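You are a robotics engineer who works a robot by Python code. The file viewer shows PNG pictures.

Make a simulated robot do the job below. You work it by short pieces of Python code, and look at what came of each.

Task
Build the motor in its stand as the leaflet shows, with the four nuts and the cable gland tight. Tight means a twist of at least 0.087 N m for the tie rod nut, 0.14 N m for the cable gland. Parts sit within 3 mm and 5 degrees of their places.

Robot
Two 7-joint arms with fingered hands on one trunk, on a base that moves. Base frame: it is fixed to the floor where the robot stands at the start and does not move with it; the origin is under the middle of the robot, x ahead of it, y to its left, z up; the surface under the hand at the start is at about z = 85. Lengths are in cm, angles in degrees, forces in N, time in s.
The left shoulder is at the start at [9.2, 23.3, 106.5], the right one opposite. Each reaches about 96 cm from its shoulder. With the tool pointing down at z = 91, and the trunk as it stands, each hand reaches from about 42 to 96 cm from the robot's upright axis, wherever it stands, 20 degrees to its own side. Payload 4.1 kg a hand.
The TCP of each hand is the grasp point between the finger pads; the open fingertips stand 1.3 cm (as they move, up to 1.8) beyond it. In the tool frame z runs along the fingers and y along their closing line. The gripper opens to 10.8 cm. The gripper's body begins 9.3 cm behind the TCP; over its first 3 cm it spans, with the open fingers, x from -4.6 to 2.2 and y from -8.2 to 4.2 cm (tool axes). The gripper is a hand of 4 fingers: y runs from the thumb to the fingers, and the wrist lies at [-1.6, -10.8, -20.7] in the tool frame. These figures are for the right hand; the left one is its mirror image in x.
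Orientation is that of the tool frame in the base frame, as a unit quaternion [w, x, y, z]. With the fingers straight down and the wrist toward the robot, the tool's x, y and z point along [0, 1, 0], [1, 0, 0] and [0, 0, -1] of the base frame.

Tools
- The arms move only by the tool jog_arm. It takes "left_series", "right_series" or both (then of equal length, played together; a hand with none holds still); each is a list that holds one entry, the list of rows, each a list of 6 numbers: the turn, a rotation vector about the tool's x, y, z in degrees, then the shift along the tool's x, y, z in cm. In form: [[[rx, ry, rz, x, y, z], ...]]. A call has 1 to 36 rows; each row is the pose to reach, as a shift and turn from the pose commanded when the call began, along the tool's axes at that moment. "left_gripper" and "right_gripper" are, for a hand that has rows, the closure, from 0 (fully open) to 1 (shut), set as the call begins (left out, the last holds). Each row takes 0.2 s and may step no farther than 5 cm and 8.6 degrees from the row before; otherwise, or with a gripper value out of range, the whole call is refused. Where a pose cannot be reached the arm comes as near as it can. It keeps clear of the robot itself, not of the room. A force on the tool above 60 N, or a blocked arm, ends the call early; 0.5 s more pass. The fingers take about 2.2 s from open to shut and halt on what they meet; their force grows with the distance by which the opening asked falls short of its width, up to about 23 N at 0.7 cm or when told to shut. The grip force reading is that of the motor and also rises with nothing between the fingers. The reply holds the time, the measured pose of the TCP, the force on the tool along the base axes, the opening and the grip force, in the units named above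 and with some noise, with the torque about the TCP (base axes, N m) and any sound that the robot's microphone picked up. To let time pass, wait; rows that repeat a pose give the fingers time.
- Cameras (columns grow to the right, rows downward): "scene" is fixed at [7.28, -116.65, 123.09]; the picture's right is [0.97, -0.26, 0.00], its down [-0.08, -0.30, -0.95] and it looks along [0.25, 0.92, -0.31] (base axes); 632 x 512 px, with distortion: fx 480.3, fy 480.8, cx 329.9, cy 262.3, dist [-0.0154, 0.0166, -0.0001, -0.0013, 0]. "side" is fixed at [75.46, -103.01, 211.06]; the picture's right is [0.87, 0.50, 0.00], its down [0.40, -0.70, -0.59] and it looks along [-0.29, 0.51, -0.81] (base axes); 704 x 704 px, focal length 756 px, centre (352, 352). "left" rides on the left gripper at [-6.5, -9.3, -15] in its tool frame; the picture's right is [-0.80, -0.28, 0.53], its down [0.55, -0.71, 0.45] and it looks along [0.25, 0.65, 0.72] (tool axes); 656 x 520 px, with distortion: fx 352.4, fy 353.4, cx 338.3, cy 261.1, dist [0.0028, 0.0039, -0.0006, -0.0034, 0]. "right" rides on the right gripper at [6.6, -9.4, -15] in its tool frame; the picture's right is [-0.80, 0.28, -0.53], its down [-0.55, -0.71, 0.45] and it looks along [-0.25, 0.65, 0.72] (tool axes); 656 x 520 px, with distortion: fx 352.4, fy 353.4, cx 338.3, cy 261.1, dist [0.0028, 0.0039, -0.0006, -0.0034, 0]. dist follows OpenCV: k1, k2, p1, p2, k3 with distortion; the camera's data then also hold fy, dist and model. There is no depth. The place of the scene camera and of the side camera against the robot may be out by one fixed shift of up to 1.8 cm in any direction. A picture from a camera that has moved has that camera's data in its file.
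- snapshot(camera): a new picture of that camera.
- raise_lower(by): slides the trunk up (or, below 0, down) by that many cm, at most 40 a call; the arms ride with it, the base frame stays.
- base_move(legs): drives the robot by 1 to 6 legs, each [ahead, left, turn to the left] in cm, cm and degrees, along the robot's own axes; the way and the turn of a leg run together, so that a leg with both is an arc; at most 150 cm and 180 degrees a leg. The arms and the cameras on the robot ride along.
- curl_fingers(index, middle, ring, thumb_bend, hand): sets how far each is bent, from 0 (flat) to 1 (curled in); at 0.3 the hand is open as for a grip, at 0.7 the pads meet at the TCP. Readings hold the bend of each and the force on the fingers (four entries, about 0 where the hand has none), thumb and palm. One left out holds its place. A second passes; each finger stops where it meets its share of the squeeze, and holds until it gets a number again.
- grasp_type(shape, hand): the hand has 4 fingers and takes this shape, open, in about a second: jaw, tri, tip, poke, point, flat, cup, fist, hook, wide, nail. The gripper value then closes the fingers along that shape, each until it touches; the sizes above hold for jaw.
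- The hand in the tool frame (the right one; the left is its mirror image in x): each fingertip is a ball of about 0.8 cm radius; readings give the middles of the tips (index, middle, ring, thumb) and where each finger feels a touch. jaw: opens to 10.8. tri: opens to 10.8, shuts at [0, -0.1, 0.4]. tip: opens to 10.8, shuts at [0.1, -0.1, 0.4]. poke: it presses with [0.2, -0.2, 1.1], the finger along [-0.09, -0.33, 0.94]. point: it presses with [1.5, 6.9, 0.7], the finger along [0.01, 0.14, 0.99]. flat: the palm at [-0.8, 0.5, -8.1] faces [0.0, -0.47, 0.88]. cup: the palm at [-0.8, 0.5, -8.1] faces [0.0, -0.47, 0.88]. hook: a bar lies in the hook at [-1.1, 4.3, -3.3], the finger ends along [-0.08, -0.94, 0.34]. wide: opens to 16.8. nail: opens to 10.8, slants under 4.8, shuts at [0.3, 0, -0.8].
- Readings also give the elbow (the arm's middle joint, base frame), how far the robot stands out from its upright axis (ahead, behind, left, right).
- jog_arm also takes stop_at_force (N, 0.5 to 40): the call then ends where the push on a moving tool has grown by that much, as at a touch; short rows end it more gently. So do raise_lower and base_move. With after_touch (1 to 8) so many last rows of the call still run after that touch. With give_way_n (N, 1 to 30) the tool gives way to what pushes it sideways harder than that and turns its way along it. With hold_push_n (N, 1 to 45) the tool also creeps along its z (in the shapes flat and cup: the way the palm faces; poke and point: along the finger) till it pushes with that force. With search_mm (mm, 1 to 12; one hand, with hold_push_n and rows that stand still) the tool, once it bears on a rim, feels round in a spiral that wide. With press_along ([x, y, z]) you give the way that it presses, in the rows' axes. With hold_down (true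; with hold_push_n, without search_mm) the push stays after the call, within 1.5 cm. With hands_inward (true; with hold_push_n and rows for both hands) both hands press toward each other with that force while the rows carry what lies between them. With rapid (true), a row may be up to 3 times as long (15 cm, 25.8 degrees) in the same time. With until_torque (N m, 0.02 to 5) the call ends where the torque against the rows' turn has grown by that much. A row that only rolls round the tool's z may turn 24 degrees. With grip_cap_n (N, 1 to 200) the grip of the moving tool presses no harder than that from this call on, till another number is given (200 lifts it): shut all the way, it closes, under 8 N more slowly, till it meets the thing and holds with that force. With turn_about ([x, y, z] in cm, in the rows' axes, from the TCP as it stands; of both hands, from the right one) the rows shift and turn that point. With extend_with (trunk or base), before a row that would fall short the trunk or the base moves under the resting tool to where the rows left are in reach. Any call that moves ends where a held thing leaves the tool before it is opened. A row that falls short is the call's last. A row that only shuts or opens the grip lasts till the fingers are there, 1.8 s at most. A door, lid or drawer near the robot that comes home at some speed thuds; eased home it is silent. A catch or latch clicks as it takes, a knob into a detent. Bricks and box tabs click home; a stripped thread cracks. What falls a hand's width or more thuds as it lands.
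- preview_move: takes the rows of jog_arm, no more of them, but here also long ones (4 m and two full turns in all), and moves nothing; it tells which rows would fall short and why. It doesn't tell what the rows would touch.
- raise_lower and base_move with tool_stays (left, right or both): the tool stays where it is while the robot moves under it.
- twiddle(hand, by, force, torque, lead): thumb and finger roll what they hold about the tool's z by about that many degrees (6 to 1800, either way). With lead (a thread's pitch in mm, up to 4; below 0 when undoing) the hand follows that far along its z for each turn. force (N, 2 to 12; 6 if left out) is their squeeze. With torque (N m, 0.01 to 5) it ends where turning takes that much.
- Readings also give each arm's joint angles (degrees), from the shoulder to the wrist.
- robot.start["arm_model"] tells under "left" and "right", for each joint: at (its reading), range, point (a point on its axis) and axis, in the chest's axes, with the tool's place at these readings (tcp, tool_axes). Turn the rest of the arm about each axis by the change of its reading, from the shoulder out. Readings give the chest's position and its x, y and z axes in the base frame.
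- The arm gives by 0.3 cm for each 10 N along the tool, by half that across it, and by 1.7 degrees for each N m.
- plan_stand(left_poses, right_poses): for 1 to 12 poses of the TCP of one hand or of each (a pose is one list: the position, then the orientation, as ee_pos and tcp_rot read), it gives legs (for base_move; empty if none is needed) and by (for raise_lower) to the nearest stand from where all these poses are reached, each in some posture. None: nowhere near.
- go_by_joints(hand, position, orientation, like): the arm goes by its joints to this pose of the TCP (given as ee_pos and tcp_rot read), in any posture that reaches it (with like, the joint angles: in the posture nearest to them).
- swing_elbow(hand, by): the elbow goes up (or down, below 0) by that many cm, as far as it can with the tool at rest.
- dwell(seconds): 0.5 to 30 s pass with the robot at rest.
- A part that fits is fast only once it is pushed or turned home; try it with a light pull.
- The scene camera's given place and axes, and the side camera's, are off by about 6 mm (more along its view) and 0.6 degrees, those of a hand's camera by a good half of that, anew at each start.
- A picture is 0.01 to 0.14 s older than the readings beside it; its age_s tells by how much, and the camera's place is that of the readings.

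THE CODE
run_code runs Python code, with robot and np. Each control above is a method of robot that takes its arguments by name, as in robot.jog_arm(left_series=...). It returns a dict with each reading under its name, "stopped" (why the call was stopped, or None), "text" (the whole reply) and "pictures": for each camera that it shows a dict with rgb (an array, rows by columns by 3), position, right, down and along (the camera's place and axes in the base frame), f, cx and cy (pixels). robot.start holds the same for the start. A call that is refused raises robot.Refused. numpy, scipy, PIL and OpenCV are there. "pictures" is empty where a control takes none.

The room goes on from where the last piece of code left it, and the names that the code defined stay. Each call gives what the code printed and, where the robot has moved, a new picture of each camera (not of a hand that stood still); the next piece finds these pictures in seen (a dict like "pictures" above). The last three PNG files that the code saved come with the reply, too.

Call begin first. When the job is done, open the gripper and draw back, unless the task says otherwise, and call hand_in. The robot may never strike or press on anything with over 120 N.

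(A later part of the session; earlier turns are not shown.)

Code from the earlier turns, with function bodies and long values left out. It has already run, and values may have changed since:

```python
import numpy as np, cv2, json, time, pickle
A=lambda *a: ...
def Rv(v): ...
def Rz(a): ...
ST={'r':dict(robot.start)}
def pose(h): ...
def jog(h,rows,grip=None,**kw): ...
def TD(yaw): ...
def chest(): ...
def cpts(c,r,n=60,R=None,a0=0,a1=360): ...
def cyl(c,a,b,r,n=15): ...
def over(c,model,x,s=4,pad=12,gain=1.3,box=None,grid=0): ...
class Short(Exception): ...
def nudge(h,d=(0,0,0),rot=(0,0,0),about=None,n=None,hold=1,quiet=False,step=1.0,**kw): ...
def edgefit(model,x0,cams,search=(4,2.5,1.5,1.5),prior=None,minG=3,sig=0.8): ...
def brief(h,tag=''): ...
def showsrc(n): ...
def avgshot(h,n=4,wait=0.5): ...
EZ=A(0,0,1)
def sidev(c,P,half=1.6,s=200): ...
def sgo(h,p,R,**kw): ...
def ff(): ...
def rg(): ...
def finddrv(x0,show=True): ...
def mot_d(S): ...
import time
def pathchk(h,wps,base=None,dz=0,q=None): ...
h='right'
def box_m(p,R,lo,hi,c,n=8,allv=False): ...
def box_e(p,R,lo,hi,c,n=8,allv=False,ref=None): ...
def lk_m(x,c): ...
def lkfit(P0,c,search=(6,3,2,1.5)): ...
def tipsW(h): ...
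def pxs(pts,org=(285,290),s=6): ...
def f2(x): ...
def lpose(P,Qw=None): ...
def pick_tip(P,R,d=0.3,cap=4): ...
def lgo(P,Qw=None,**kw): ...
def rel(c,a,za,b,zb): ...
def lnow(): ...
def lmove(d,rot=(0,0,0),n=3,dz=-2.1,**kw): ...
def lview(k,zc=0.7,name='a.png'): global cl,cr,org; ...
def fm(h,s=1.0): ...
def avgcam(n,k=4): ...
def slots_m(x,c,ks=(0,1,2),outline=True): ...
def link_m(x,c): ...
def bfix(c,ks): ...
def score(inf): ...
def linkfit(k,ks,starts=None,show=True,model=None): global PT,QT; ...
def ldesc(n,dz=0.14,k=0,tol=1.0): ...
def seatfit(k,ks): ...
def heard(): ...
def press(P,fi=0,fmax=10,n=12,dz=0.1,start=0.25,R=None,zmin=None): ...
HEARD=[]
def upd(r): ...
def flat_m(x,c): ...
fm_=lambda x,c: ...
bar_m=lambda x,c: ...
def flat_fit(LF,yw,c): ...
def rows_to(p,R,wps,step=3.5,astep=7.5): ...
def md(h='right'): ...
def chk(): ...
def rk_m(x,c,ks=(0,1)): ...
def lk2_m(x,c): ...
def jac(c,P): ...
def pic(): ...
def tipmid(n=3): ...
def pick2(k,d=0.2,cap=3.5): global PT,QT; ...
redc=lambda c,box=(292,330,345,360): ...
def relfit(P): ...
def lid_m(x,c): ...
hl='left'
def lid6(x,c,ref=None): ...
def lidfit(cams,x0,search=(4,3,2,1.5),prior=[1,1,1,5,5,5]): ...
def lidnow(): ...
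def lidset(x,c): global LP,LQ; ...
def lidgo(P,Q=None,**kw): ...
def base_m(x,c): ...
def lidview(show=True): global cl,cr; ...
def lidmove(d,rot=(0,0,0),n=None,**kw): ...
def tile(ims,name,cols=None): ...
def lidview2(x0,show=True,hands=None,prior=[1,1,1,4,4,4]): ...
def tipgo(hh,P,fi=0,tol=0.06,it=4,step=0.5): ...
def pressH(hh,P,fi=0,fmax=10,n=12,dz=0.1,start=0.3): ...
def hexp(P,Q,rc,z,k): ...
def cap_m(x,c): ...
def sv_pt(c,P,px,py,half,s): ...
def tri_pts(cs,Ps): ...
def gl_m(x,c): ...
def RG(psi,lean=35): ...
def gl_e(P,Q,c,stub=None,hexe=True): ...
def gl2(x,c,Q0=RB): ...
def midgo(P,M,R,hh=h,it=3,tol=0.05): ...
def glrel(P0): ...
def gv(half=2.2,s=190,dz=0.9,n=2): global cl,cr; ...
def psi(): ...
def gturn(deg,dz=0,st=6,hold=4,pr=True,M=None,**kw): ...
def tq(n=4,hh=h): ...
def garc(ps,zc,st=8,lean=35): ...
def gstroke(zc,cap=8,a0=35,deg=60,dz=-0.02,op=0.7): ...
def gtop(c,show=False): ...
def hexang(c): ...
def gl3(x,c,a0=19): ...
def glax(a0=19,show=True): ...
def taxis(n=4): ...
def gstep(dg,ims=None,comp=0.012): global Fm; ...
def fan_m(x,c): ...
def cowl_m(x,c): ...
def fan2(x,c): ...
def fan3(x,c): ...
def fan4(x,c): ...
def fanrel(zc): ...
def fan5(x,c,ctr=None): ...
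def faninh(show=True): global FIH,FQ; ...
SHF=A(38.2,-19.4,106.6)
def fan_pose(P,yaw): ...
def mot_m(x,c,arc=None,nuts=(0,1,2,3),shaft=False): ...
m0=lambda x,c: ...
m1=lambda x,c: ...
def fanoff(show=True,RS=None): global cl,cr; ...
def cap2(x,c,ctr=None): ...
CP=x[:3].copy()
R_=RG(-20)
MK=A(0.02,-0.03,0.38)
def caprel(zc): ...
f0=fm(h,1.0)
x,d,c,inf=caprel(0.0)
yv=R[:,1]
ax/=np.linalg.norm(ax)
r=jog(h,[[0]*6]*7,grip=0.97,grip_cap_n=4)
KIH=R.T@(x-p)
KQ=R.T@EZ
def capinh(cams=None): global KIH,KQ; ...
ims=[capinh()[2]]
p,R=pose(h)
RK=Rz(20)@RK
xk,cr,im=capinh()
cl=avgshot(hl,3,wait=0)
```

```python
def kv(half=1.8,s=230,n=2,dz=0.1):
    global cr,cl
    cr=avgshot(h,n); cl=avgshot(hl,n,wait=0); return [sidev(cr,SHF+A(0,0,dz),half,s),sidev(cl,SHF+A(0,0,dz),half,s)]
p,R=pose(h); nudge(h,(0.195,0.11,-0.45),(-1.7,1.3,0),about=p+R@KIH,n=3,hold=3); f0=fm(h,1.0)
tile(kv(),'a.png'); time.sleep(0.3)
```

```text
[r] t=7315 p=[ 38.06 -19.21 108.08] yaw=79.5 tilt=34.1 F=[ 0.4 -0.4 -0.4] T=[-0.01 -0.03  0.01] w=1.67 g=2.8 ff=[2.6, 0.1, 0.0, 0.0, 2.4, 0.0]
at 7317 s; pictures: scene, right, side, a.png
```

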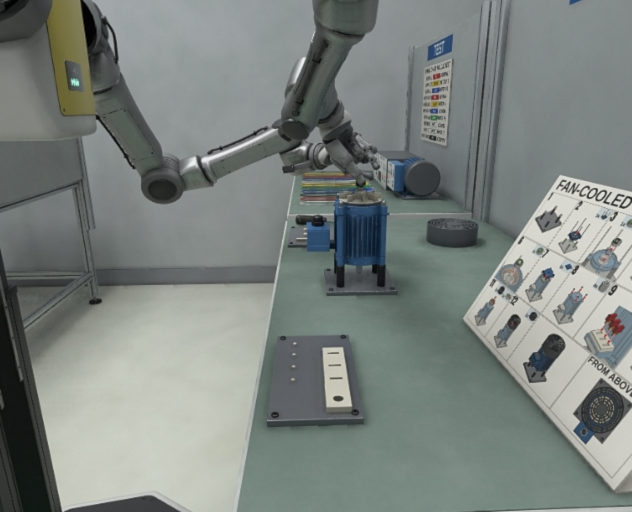

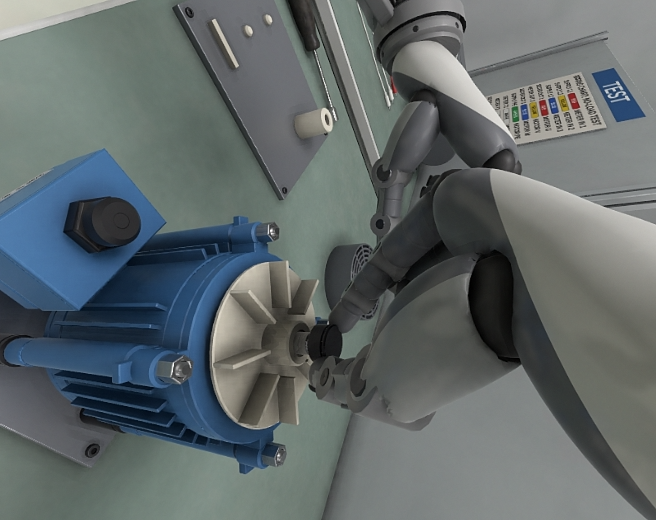

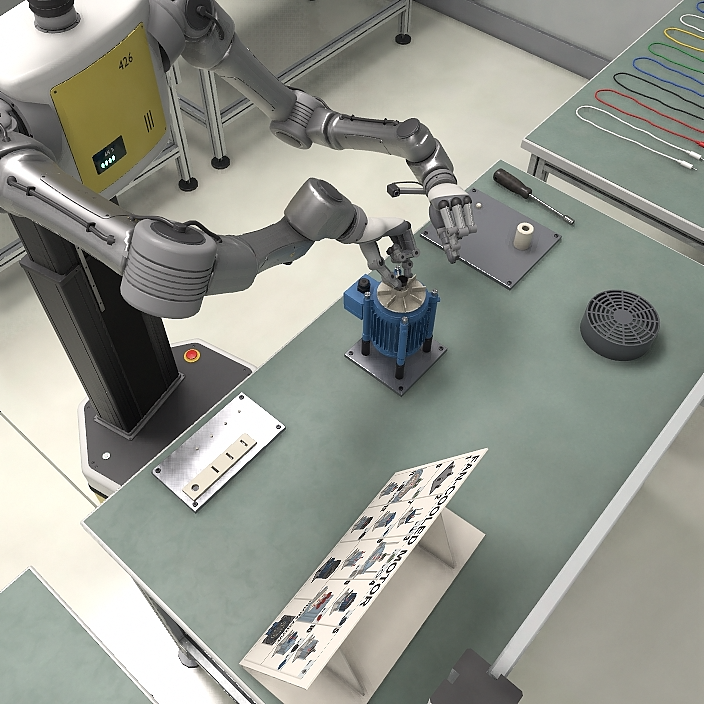

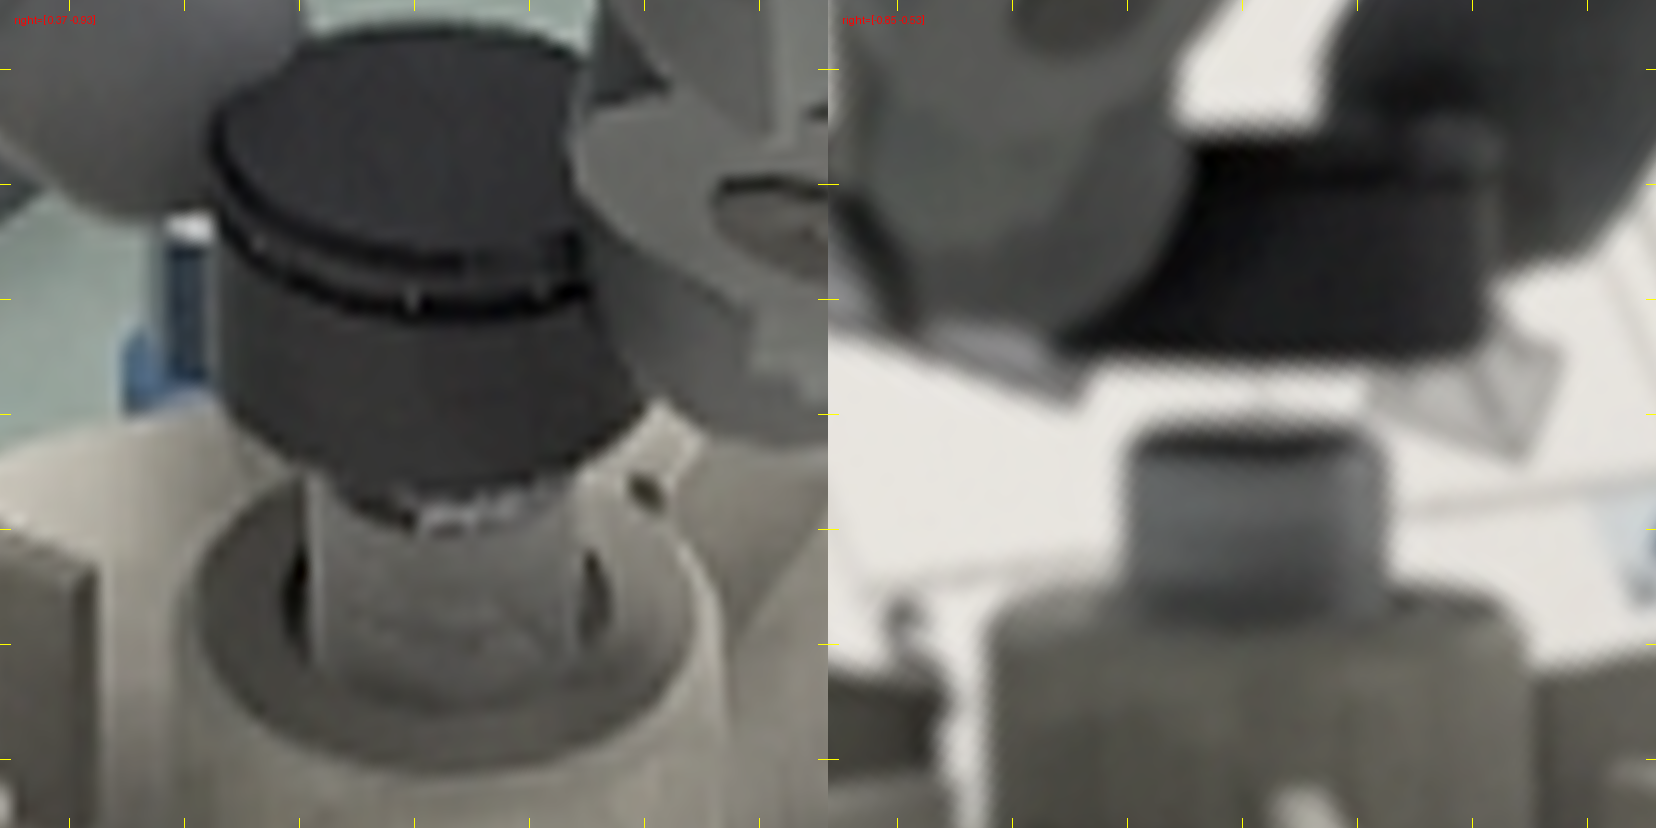

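```python
ims=[]
for i in range(6):
    r=nudge(h,(0.05*(i==0),0.02*(i==0),-0.13),n=1,hold=4,quiet=True); f_=A(r[h+'_mean force'])-f0; p,R=pose(h)
    print(i,(p+R@KIH-SHF).round(2),f_.round(1),r[h+'_finger forces'][::4],r[h+'_gripper_width'])
    ims+=kv(1.8,83,n=1)
    if f_[2]>1.5 or r[h+'_finger forces'][0]<1.2 or r.get('heard'): break
tile(ims,'a.png',6); time.sleep(0.3)
```

```text
0 [0.26 0.22 0.18] [ 0.2  0.1 -0.2] [2.6, 2.4] 1.81
1 [0.24 0.07 0.2 ] [ 0.4  0.4 -0.3] [2.5, 2.6] 1.79
2 [ 0.28  0.21 -0.06] [ 0.7  0.1 -0.2] [2.5, 2.5] 1.79
3 [ 0.25  0.13 -0.17] [0.6 0.4 0.6] [1.4, 1.0] 1.49
4 [ 0.19  0.18 -0.33] [0.2 0.7 2.9] [2.7, 2.1] 1.49
at 7326 s; pictures: scene, right, side, a.png
```

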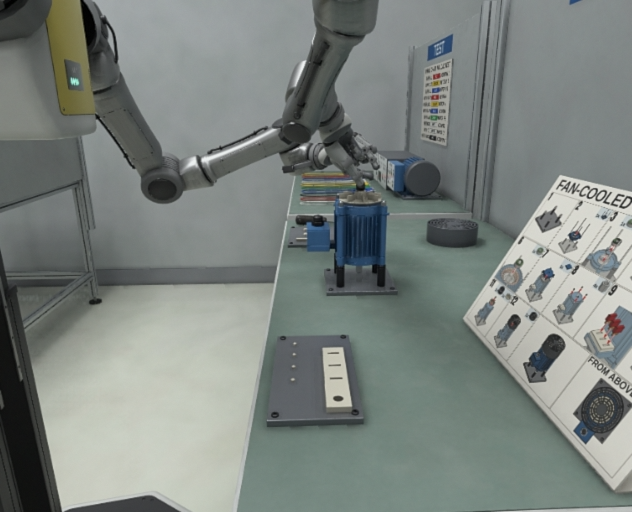

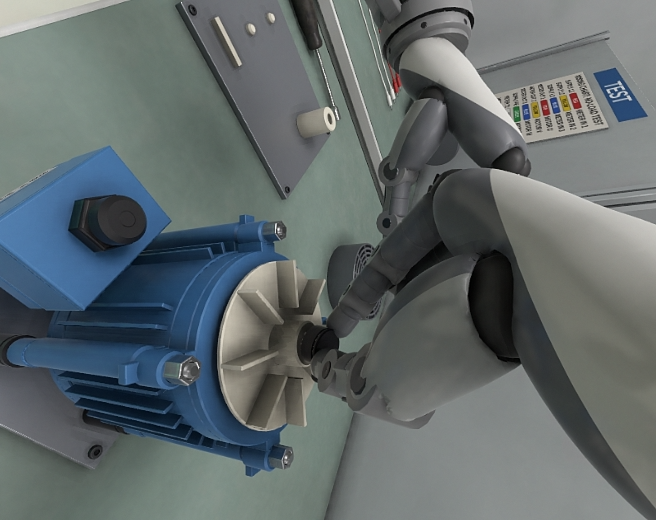

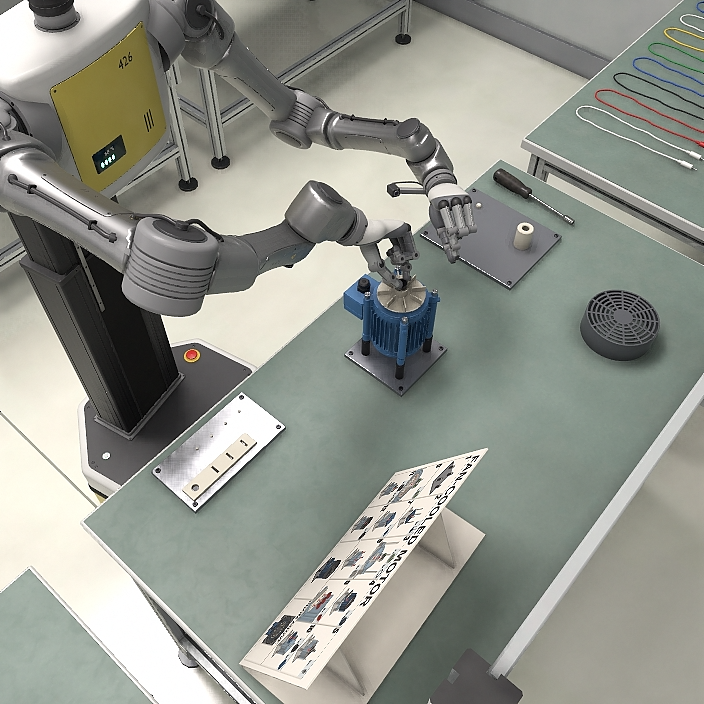

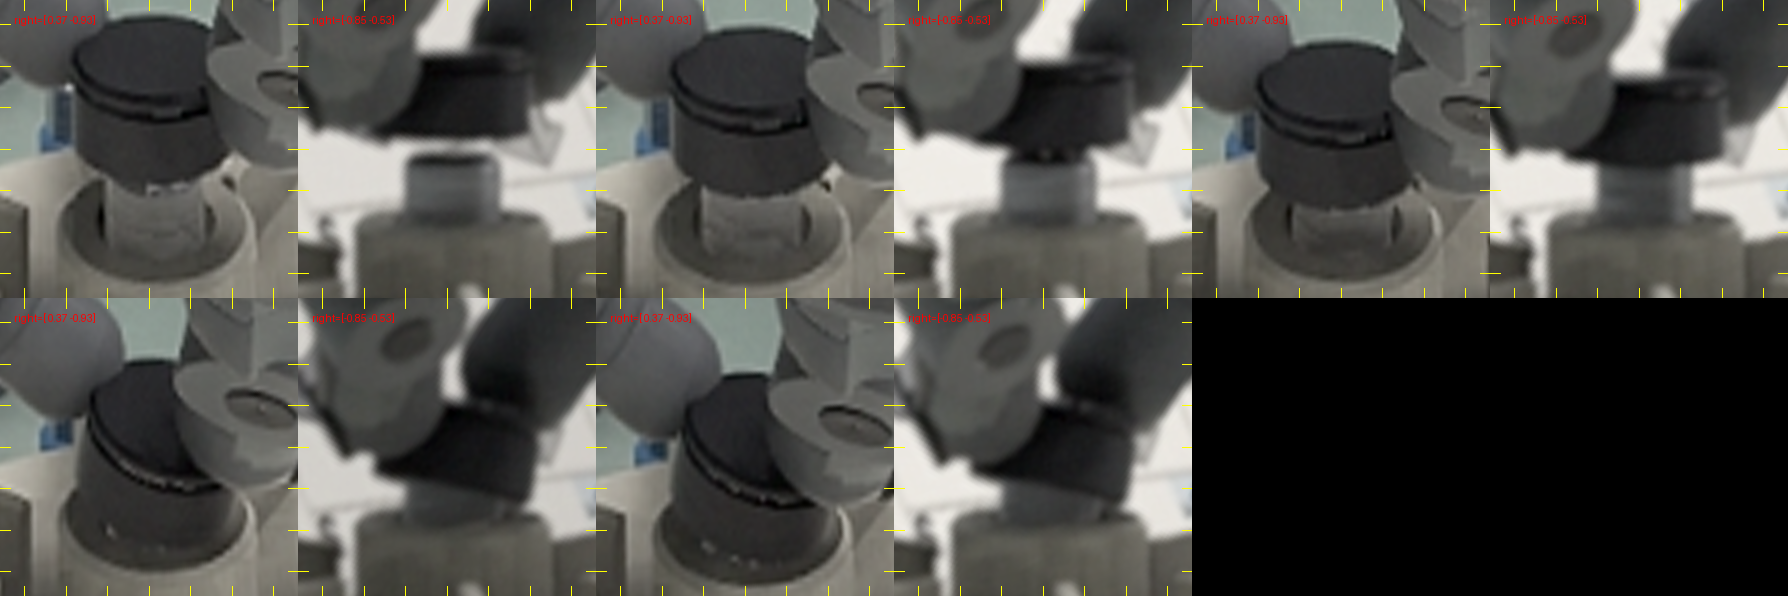

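```python
nudge(h,(0,0,0.15),n=1,hold=0,quiet=True,grip=0.7); jog(h,[[0]*6]*3); nudge(h,(0,0,0.9),step=0.3,hold=2)
tile(kv(1.8,230),'a.png'); time.sleep(0.3); print((tipsW(h)[[0,3]]-SHF).round(2))
```

```text
[r] t=7329 p=[ 38.08 -19.23 108.57] yaw=79.5 tilt=34.3 F=[-0.6 -0.4  0.9] T=[ 0.   -0.03  0.01] w=3.4 g=0.2 ff=[0.1, 0.1, 0.0, 0.1, 0.0, 0.1]  
[[ 0.56  2.49  1.64]
 [-0.18 -2.34  1.92]]
at 7329 s; pictures: scene, right, side, a.png
```

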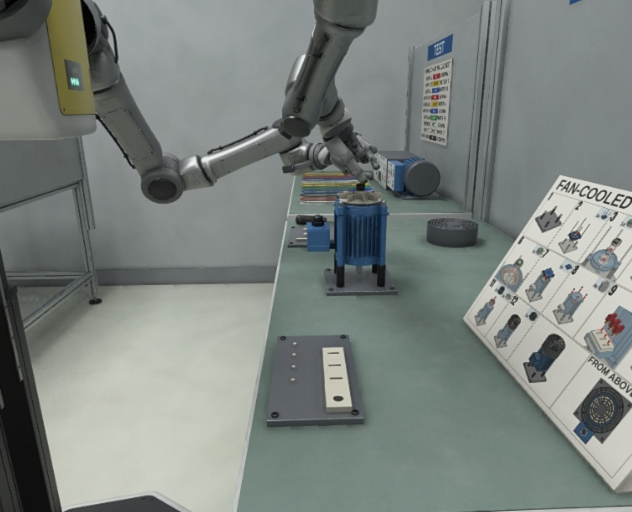

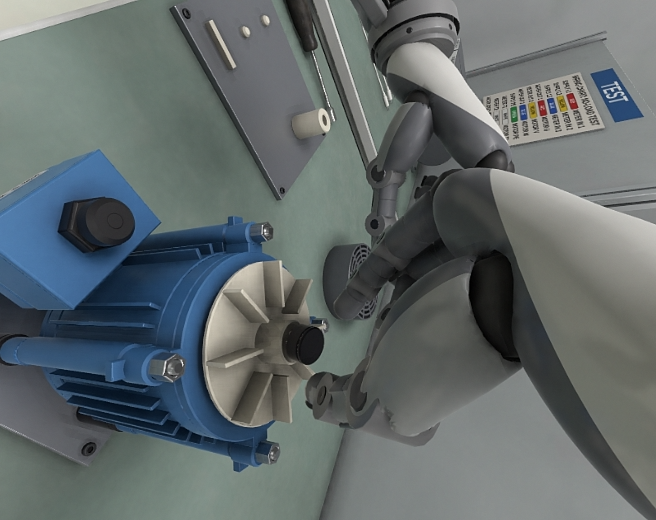

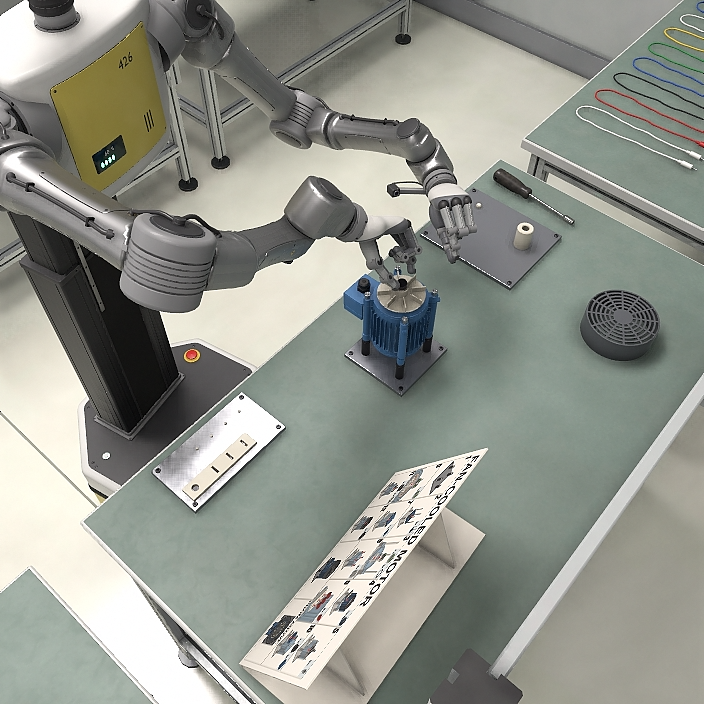

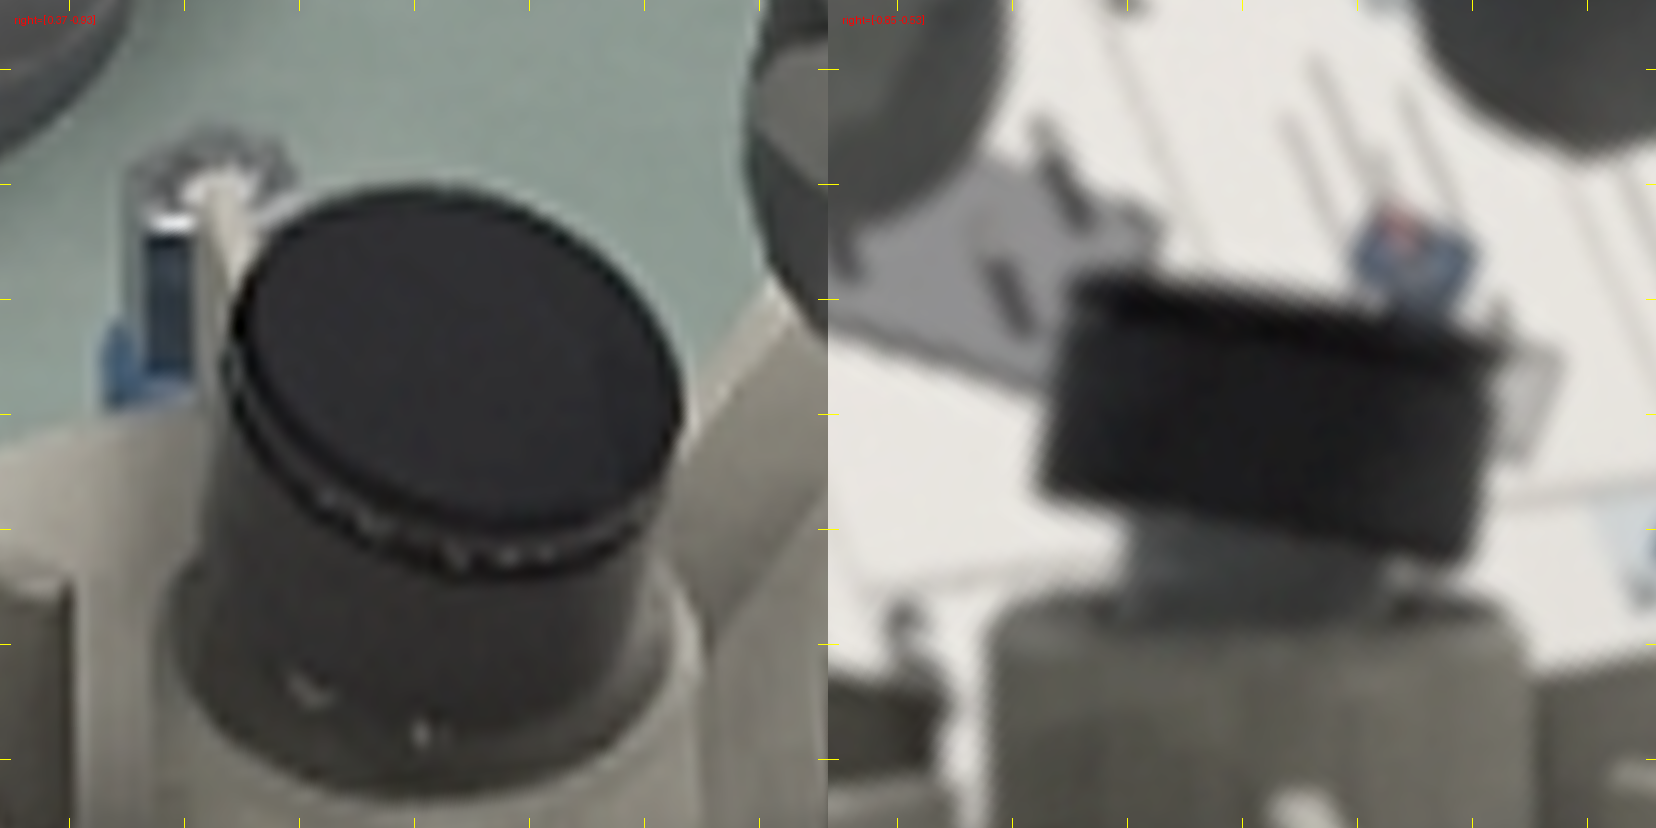

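```python
P=SHF+A(0.37,0.52,0.62)
nudge(h,(0,0,0.3),n=1,quiet=True); d=P-tipsW(h)[0]; d[2]=0; nudge(h,d,step=0.5,quiet=True); print(tipgo(h,P+A(0,0,1.05),tol=0.1,it=3)); f0=fm(h,1.0); ims=[]
for i in range(9):
    r=nudge(h,(0,0,-0.11),n=1,hold=4,quiet=True); f_=A(r[h+'_mean force'])-f0
    print(i,(tipsW(h)[0]-SHF).round(2),f_.round(1),r[h+'_finger forces'][0]); ims+=kv(1.8,83,n=1)
    if f_[2]>6 or r.get('heard'): break
tile(ims,'a.png',6); time.sleep(0.3)
```

```text
[-0.06  0.03  0.05]
0 [0.38 0.54 1.67] [ 0.4 -0.8 -0. ] 0.0
1 [0.44 0.68 1.62] [ 0.6 -0.3  0.4] 0.4
2 [0.25 0.5  1.21] [ 0.7 -0.7  0.1] 0.1
3 [0.31 0.47 1.01] [ 0.5 -0.9  0.3] 0.0
4 [0.27 0.44 1.09] [ 0.7 -0.3  1.2] 0.9
5 [0.36 0.6  1.03] [ 0.4 -0.3  2.5] 2.2
6 [0.29 0.49 1.2 ] [ 1.3 -0.4  5.7] 5.8
7 [0.42 0.52 1.06] [ 1.  -1.   6.5] 6.8
at 7348 s; pictures: scene, right, side, a.png
```

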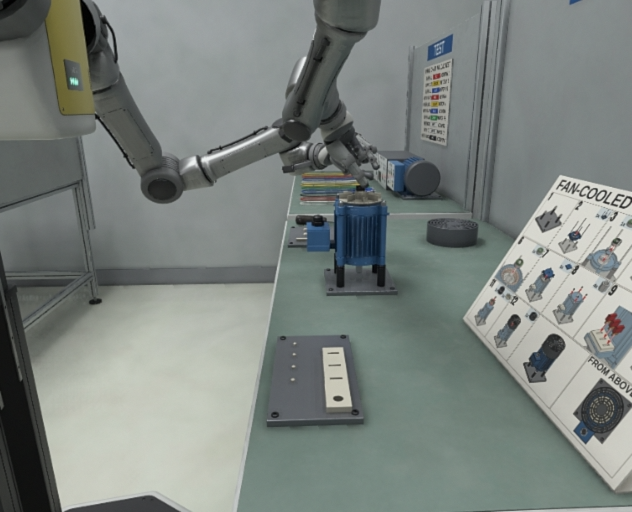

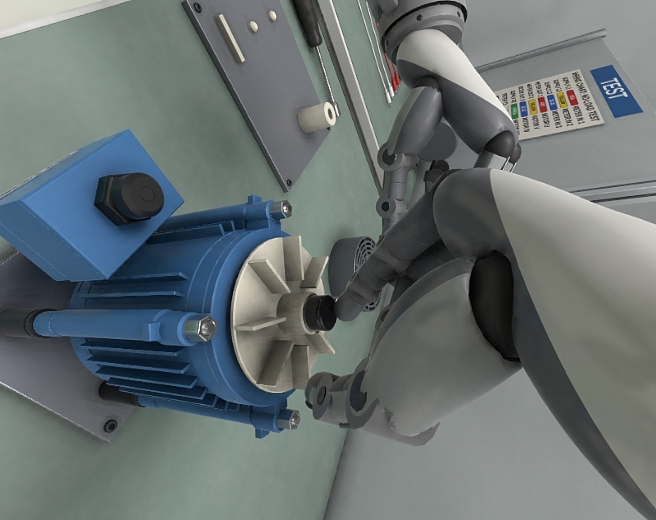

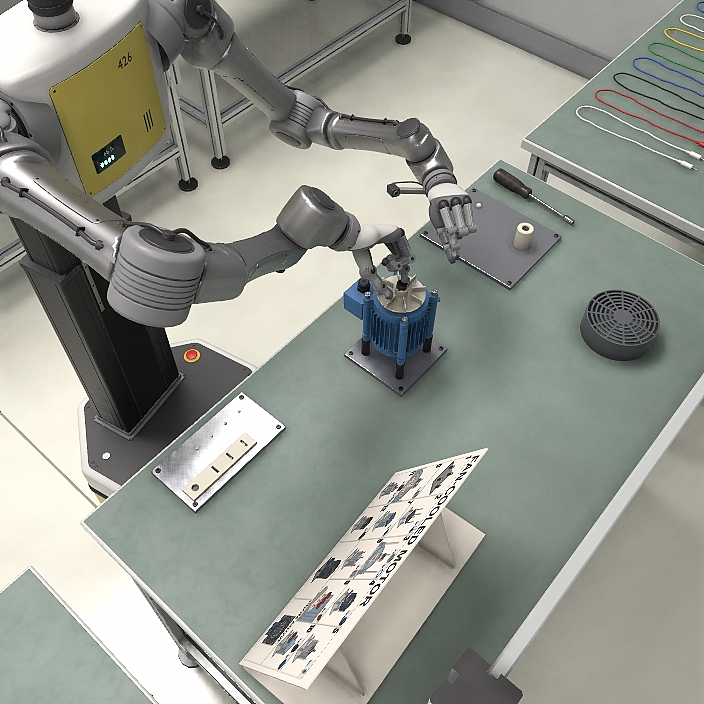

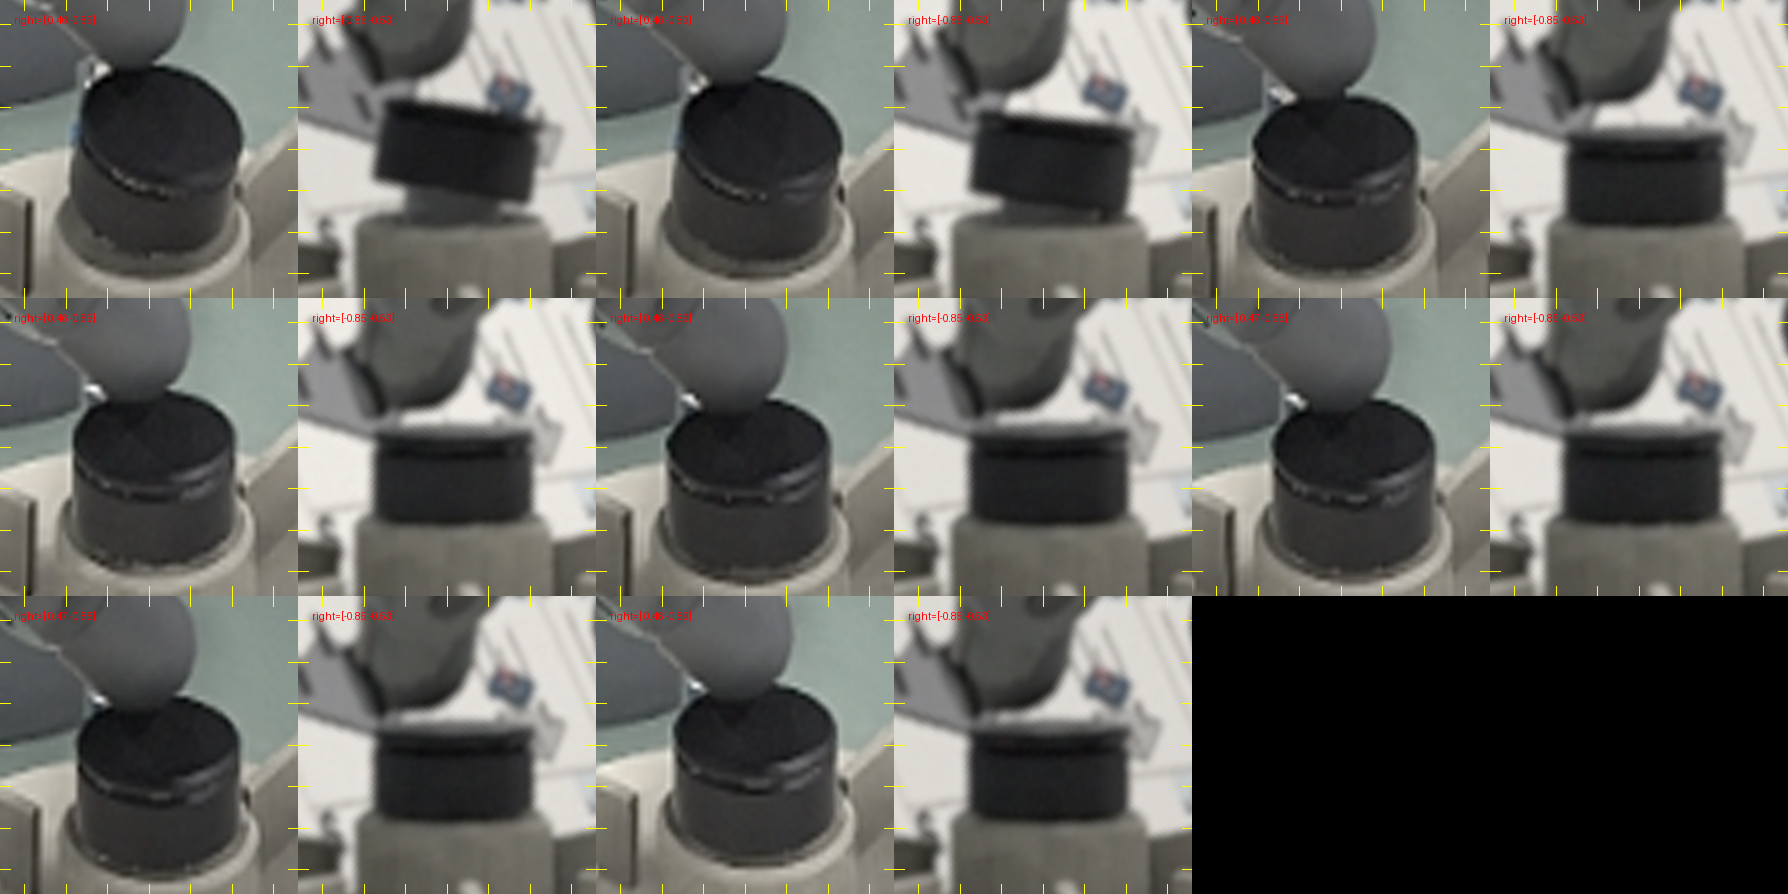

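```python
nudge(h,(0,0,0.6),step=0.3,quiet=True); P=SHF+A(0.1,0.0,0.25); print(tipgo(h,P+A(0,0,1.1),tol=0.1,it=3)); f0=fm(h,1.0); ims=[]
for i in range(14):
    r=nudge(h,(0,0,-0.11),n=1,hold=4,quiet=True); f_=A(r[h+'_mean force'])-f0
    print(i,(tipsW(h)[0]-SHF).round(2),f_.round(1),r[h+'_finger forces'][0])
    if f_[2]>17 or r.get('heard'): break
tile(kv(1.8,200),'a.png'); time.sleep(0.3)
```

```text
HEARD snap 7348.7
[ 0.02 -0.02 -0.04]
0 [0.14 0.04 1.32] [-0.6 -0.5  0.6] 0.9
1 [0.13 0.08 1.23] [-1.  -0.4  1.4] 1.8
2 [0.07 0.06 1.1 ] [ 0.3 -0.2  2.6] 2.7
3 [-0.01  0.15  1.14] [ 0.  -0.1  4.8] 5.0
4 [0.14 0.15 0.96] [-0.6 -0.2  5.6] 4.8
5 [0.14 0.14 0.94] [-0.8  0.2  6.6] 1.4
6 [0.09 0.08 0.87] [-0.4  0.4  8.7] 5.4
7 [0.1  0.06 0.85] [-0.3  0.3  9.3] 2.1
8 [0.14 0.11 0.86] [-0.8  0.1 11.9] 0.0
9 [0.03 0.27 0.97] [-0.3  0.3 13.9] 0.1
10 [0.03 0.32 0.97] [-0.7  0.3 15.6] 0.7
11 [-0.01  0.28  0.94] [-0.5  0.2 16.7] 0.9
12 [0.   0.39 0.91] [-1.2 -0.1 18.1] 1.1
at 7373 s; pictures: scene, right, side, a.png
```

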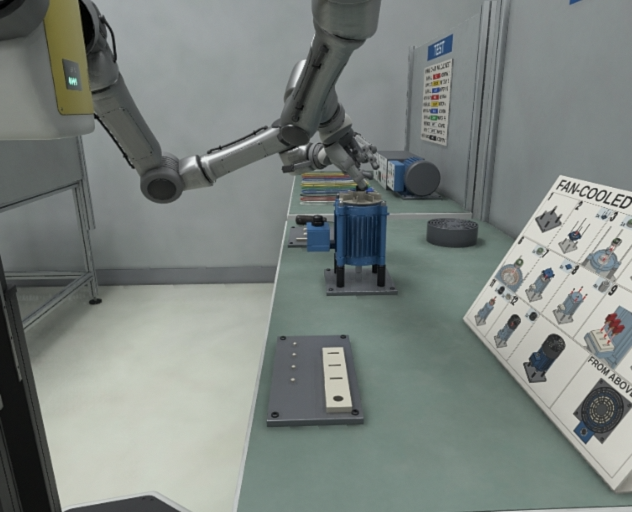

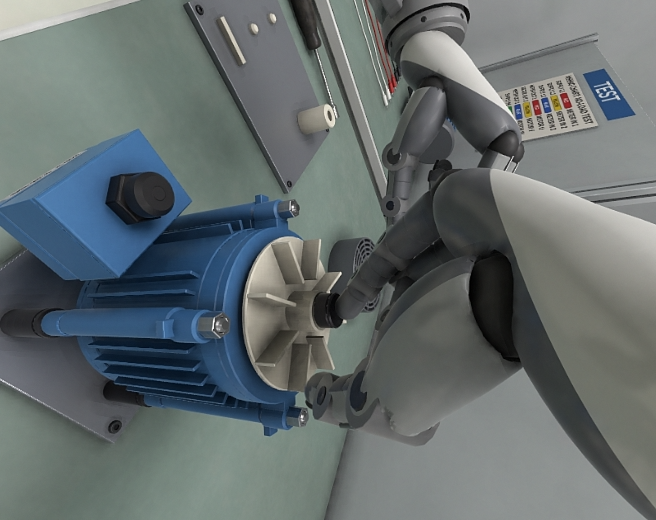

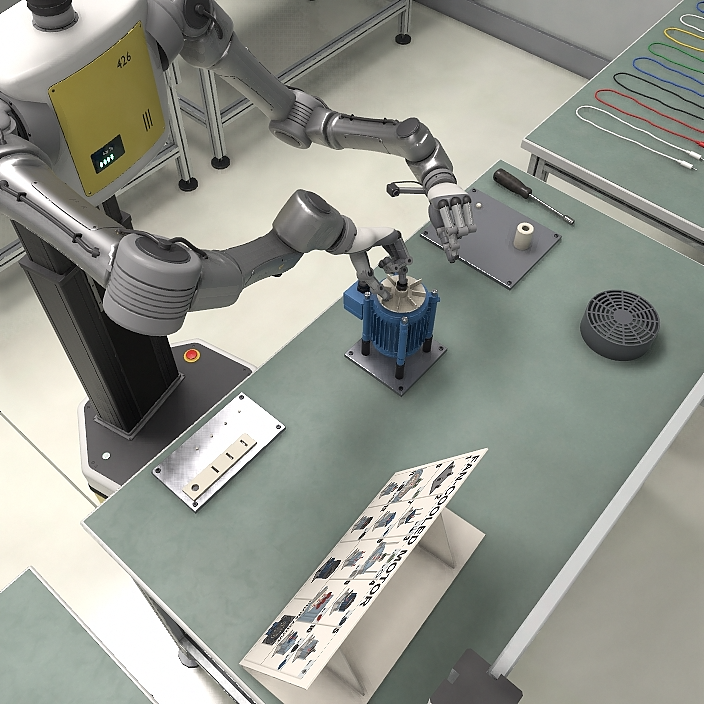

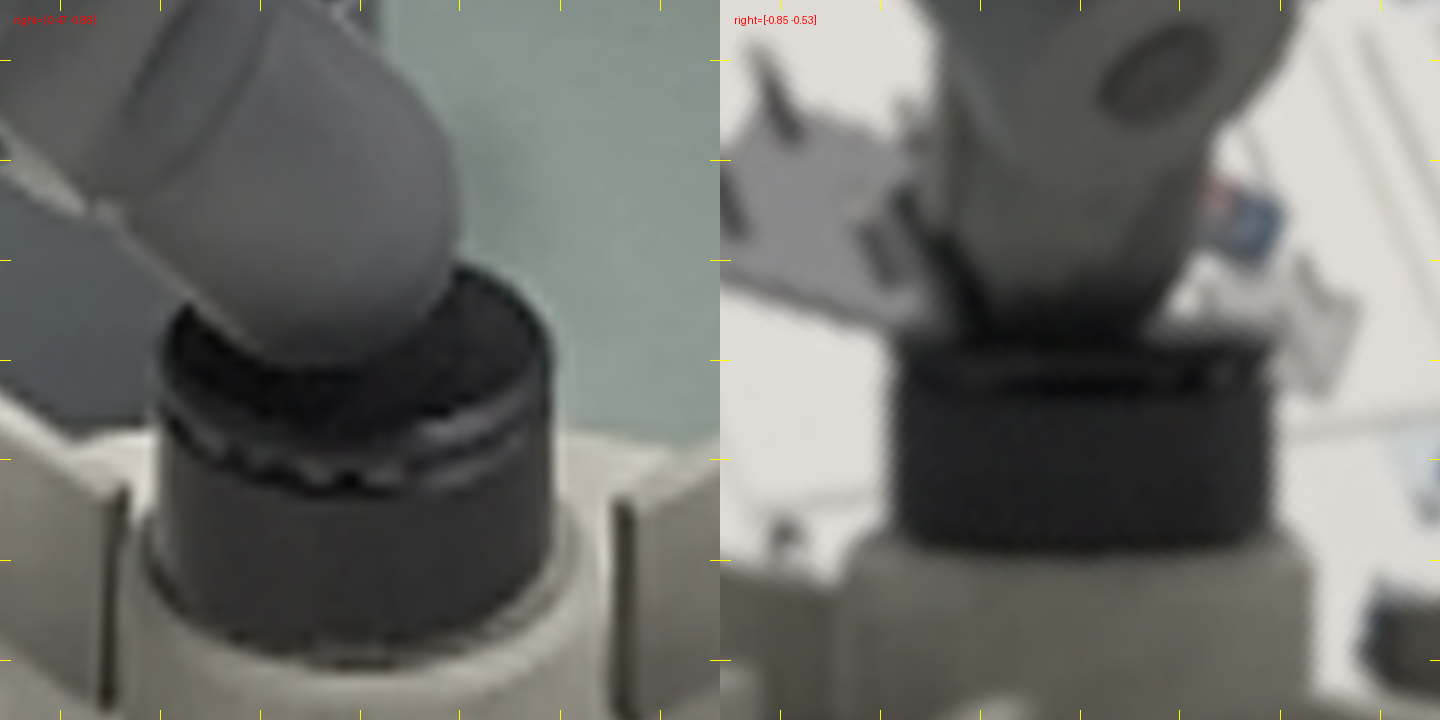

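```python
nudge(h,(0,0,1.6),step=0.3,hold=1); nudge(h,(0,0,4),step=1.0,hold=1,quiet=True)
cr=avgshot(h,2); cl=avgshot(hl,2,wait=0); tile([sidev(cr,SHF+A(0,0,-1),5,80),sidev(cl,SHF+A(0,0,-1),5,80)],'a.png'); time.sleep(0.3)
print(HEARD[-3:])
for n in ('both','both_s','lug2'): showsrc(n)
cp,cR=chest()
for dz in (-7,-14,-20):
    print(dz); pathchk(hl,[(A(75.1,8.1,89),TD(-20))],base=(-4.5,8,0),dz=dz,q=[38,37,-41,76,42,-50,16])
```

```text
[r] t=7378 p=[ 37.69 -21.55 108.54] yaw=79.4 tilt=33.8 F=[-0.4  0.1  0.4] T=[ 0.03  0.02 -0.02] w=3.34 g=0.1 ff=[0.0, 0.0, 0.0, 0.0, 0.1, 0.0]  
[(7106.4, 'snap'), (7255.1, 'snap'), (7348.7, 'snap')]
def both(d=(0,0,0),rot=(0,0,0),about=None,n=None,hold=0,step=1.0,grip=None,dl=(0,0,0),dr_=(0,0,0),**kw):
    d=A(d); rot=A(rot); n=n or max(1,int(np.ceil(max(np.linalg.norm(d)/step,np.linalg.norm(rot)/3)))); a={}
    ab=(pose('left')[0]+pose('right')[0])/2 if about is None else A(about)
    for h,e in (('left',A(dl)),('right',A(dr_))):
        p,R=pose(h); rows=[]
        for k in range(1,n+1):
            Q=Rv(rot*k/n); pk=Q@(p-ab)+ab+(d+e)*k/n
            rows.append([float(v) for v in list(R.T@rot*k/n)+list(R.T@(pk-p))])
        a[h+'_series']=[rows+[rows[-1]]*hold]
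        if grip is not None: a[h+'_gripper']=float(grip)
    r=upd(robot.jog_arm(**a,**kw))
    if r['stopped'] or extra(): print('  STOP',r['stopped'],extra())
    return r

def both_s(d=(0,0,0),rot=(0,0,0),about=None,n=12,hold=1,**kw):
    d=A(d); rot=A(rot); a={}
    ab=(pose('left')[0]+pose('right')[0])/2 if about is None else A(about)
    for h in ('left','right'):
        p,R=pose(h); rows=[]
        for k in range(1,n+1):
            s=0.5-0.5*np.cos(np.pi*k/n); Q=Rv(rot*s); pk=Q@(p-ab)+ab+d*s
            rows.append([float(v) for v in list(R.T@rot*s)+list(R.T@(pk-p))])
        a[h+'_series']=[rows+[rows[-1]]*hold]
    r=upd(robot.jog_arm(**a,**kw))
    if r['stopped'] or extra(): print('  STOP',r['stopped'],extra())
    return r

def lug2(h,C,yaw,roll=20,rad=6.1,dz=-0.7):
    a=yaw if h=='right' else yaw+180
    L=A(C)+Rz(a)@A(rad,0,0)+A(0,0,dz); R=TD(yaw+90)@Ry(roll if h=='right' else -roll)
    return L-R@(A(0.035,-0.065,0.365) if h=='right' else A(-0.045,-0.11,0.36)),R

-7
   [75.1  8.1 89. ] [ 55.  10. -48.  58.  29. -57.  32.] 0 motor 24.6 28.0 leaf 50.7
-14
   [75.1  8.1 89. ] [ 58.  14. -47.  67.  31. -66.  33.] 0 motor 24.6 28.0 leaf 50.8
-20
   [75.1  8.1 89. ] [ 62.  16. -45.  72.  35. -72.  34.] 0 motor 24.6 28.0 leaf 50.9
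at 7380 s; pictures: scene, right, side, a.png
```

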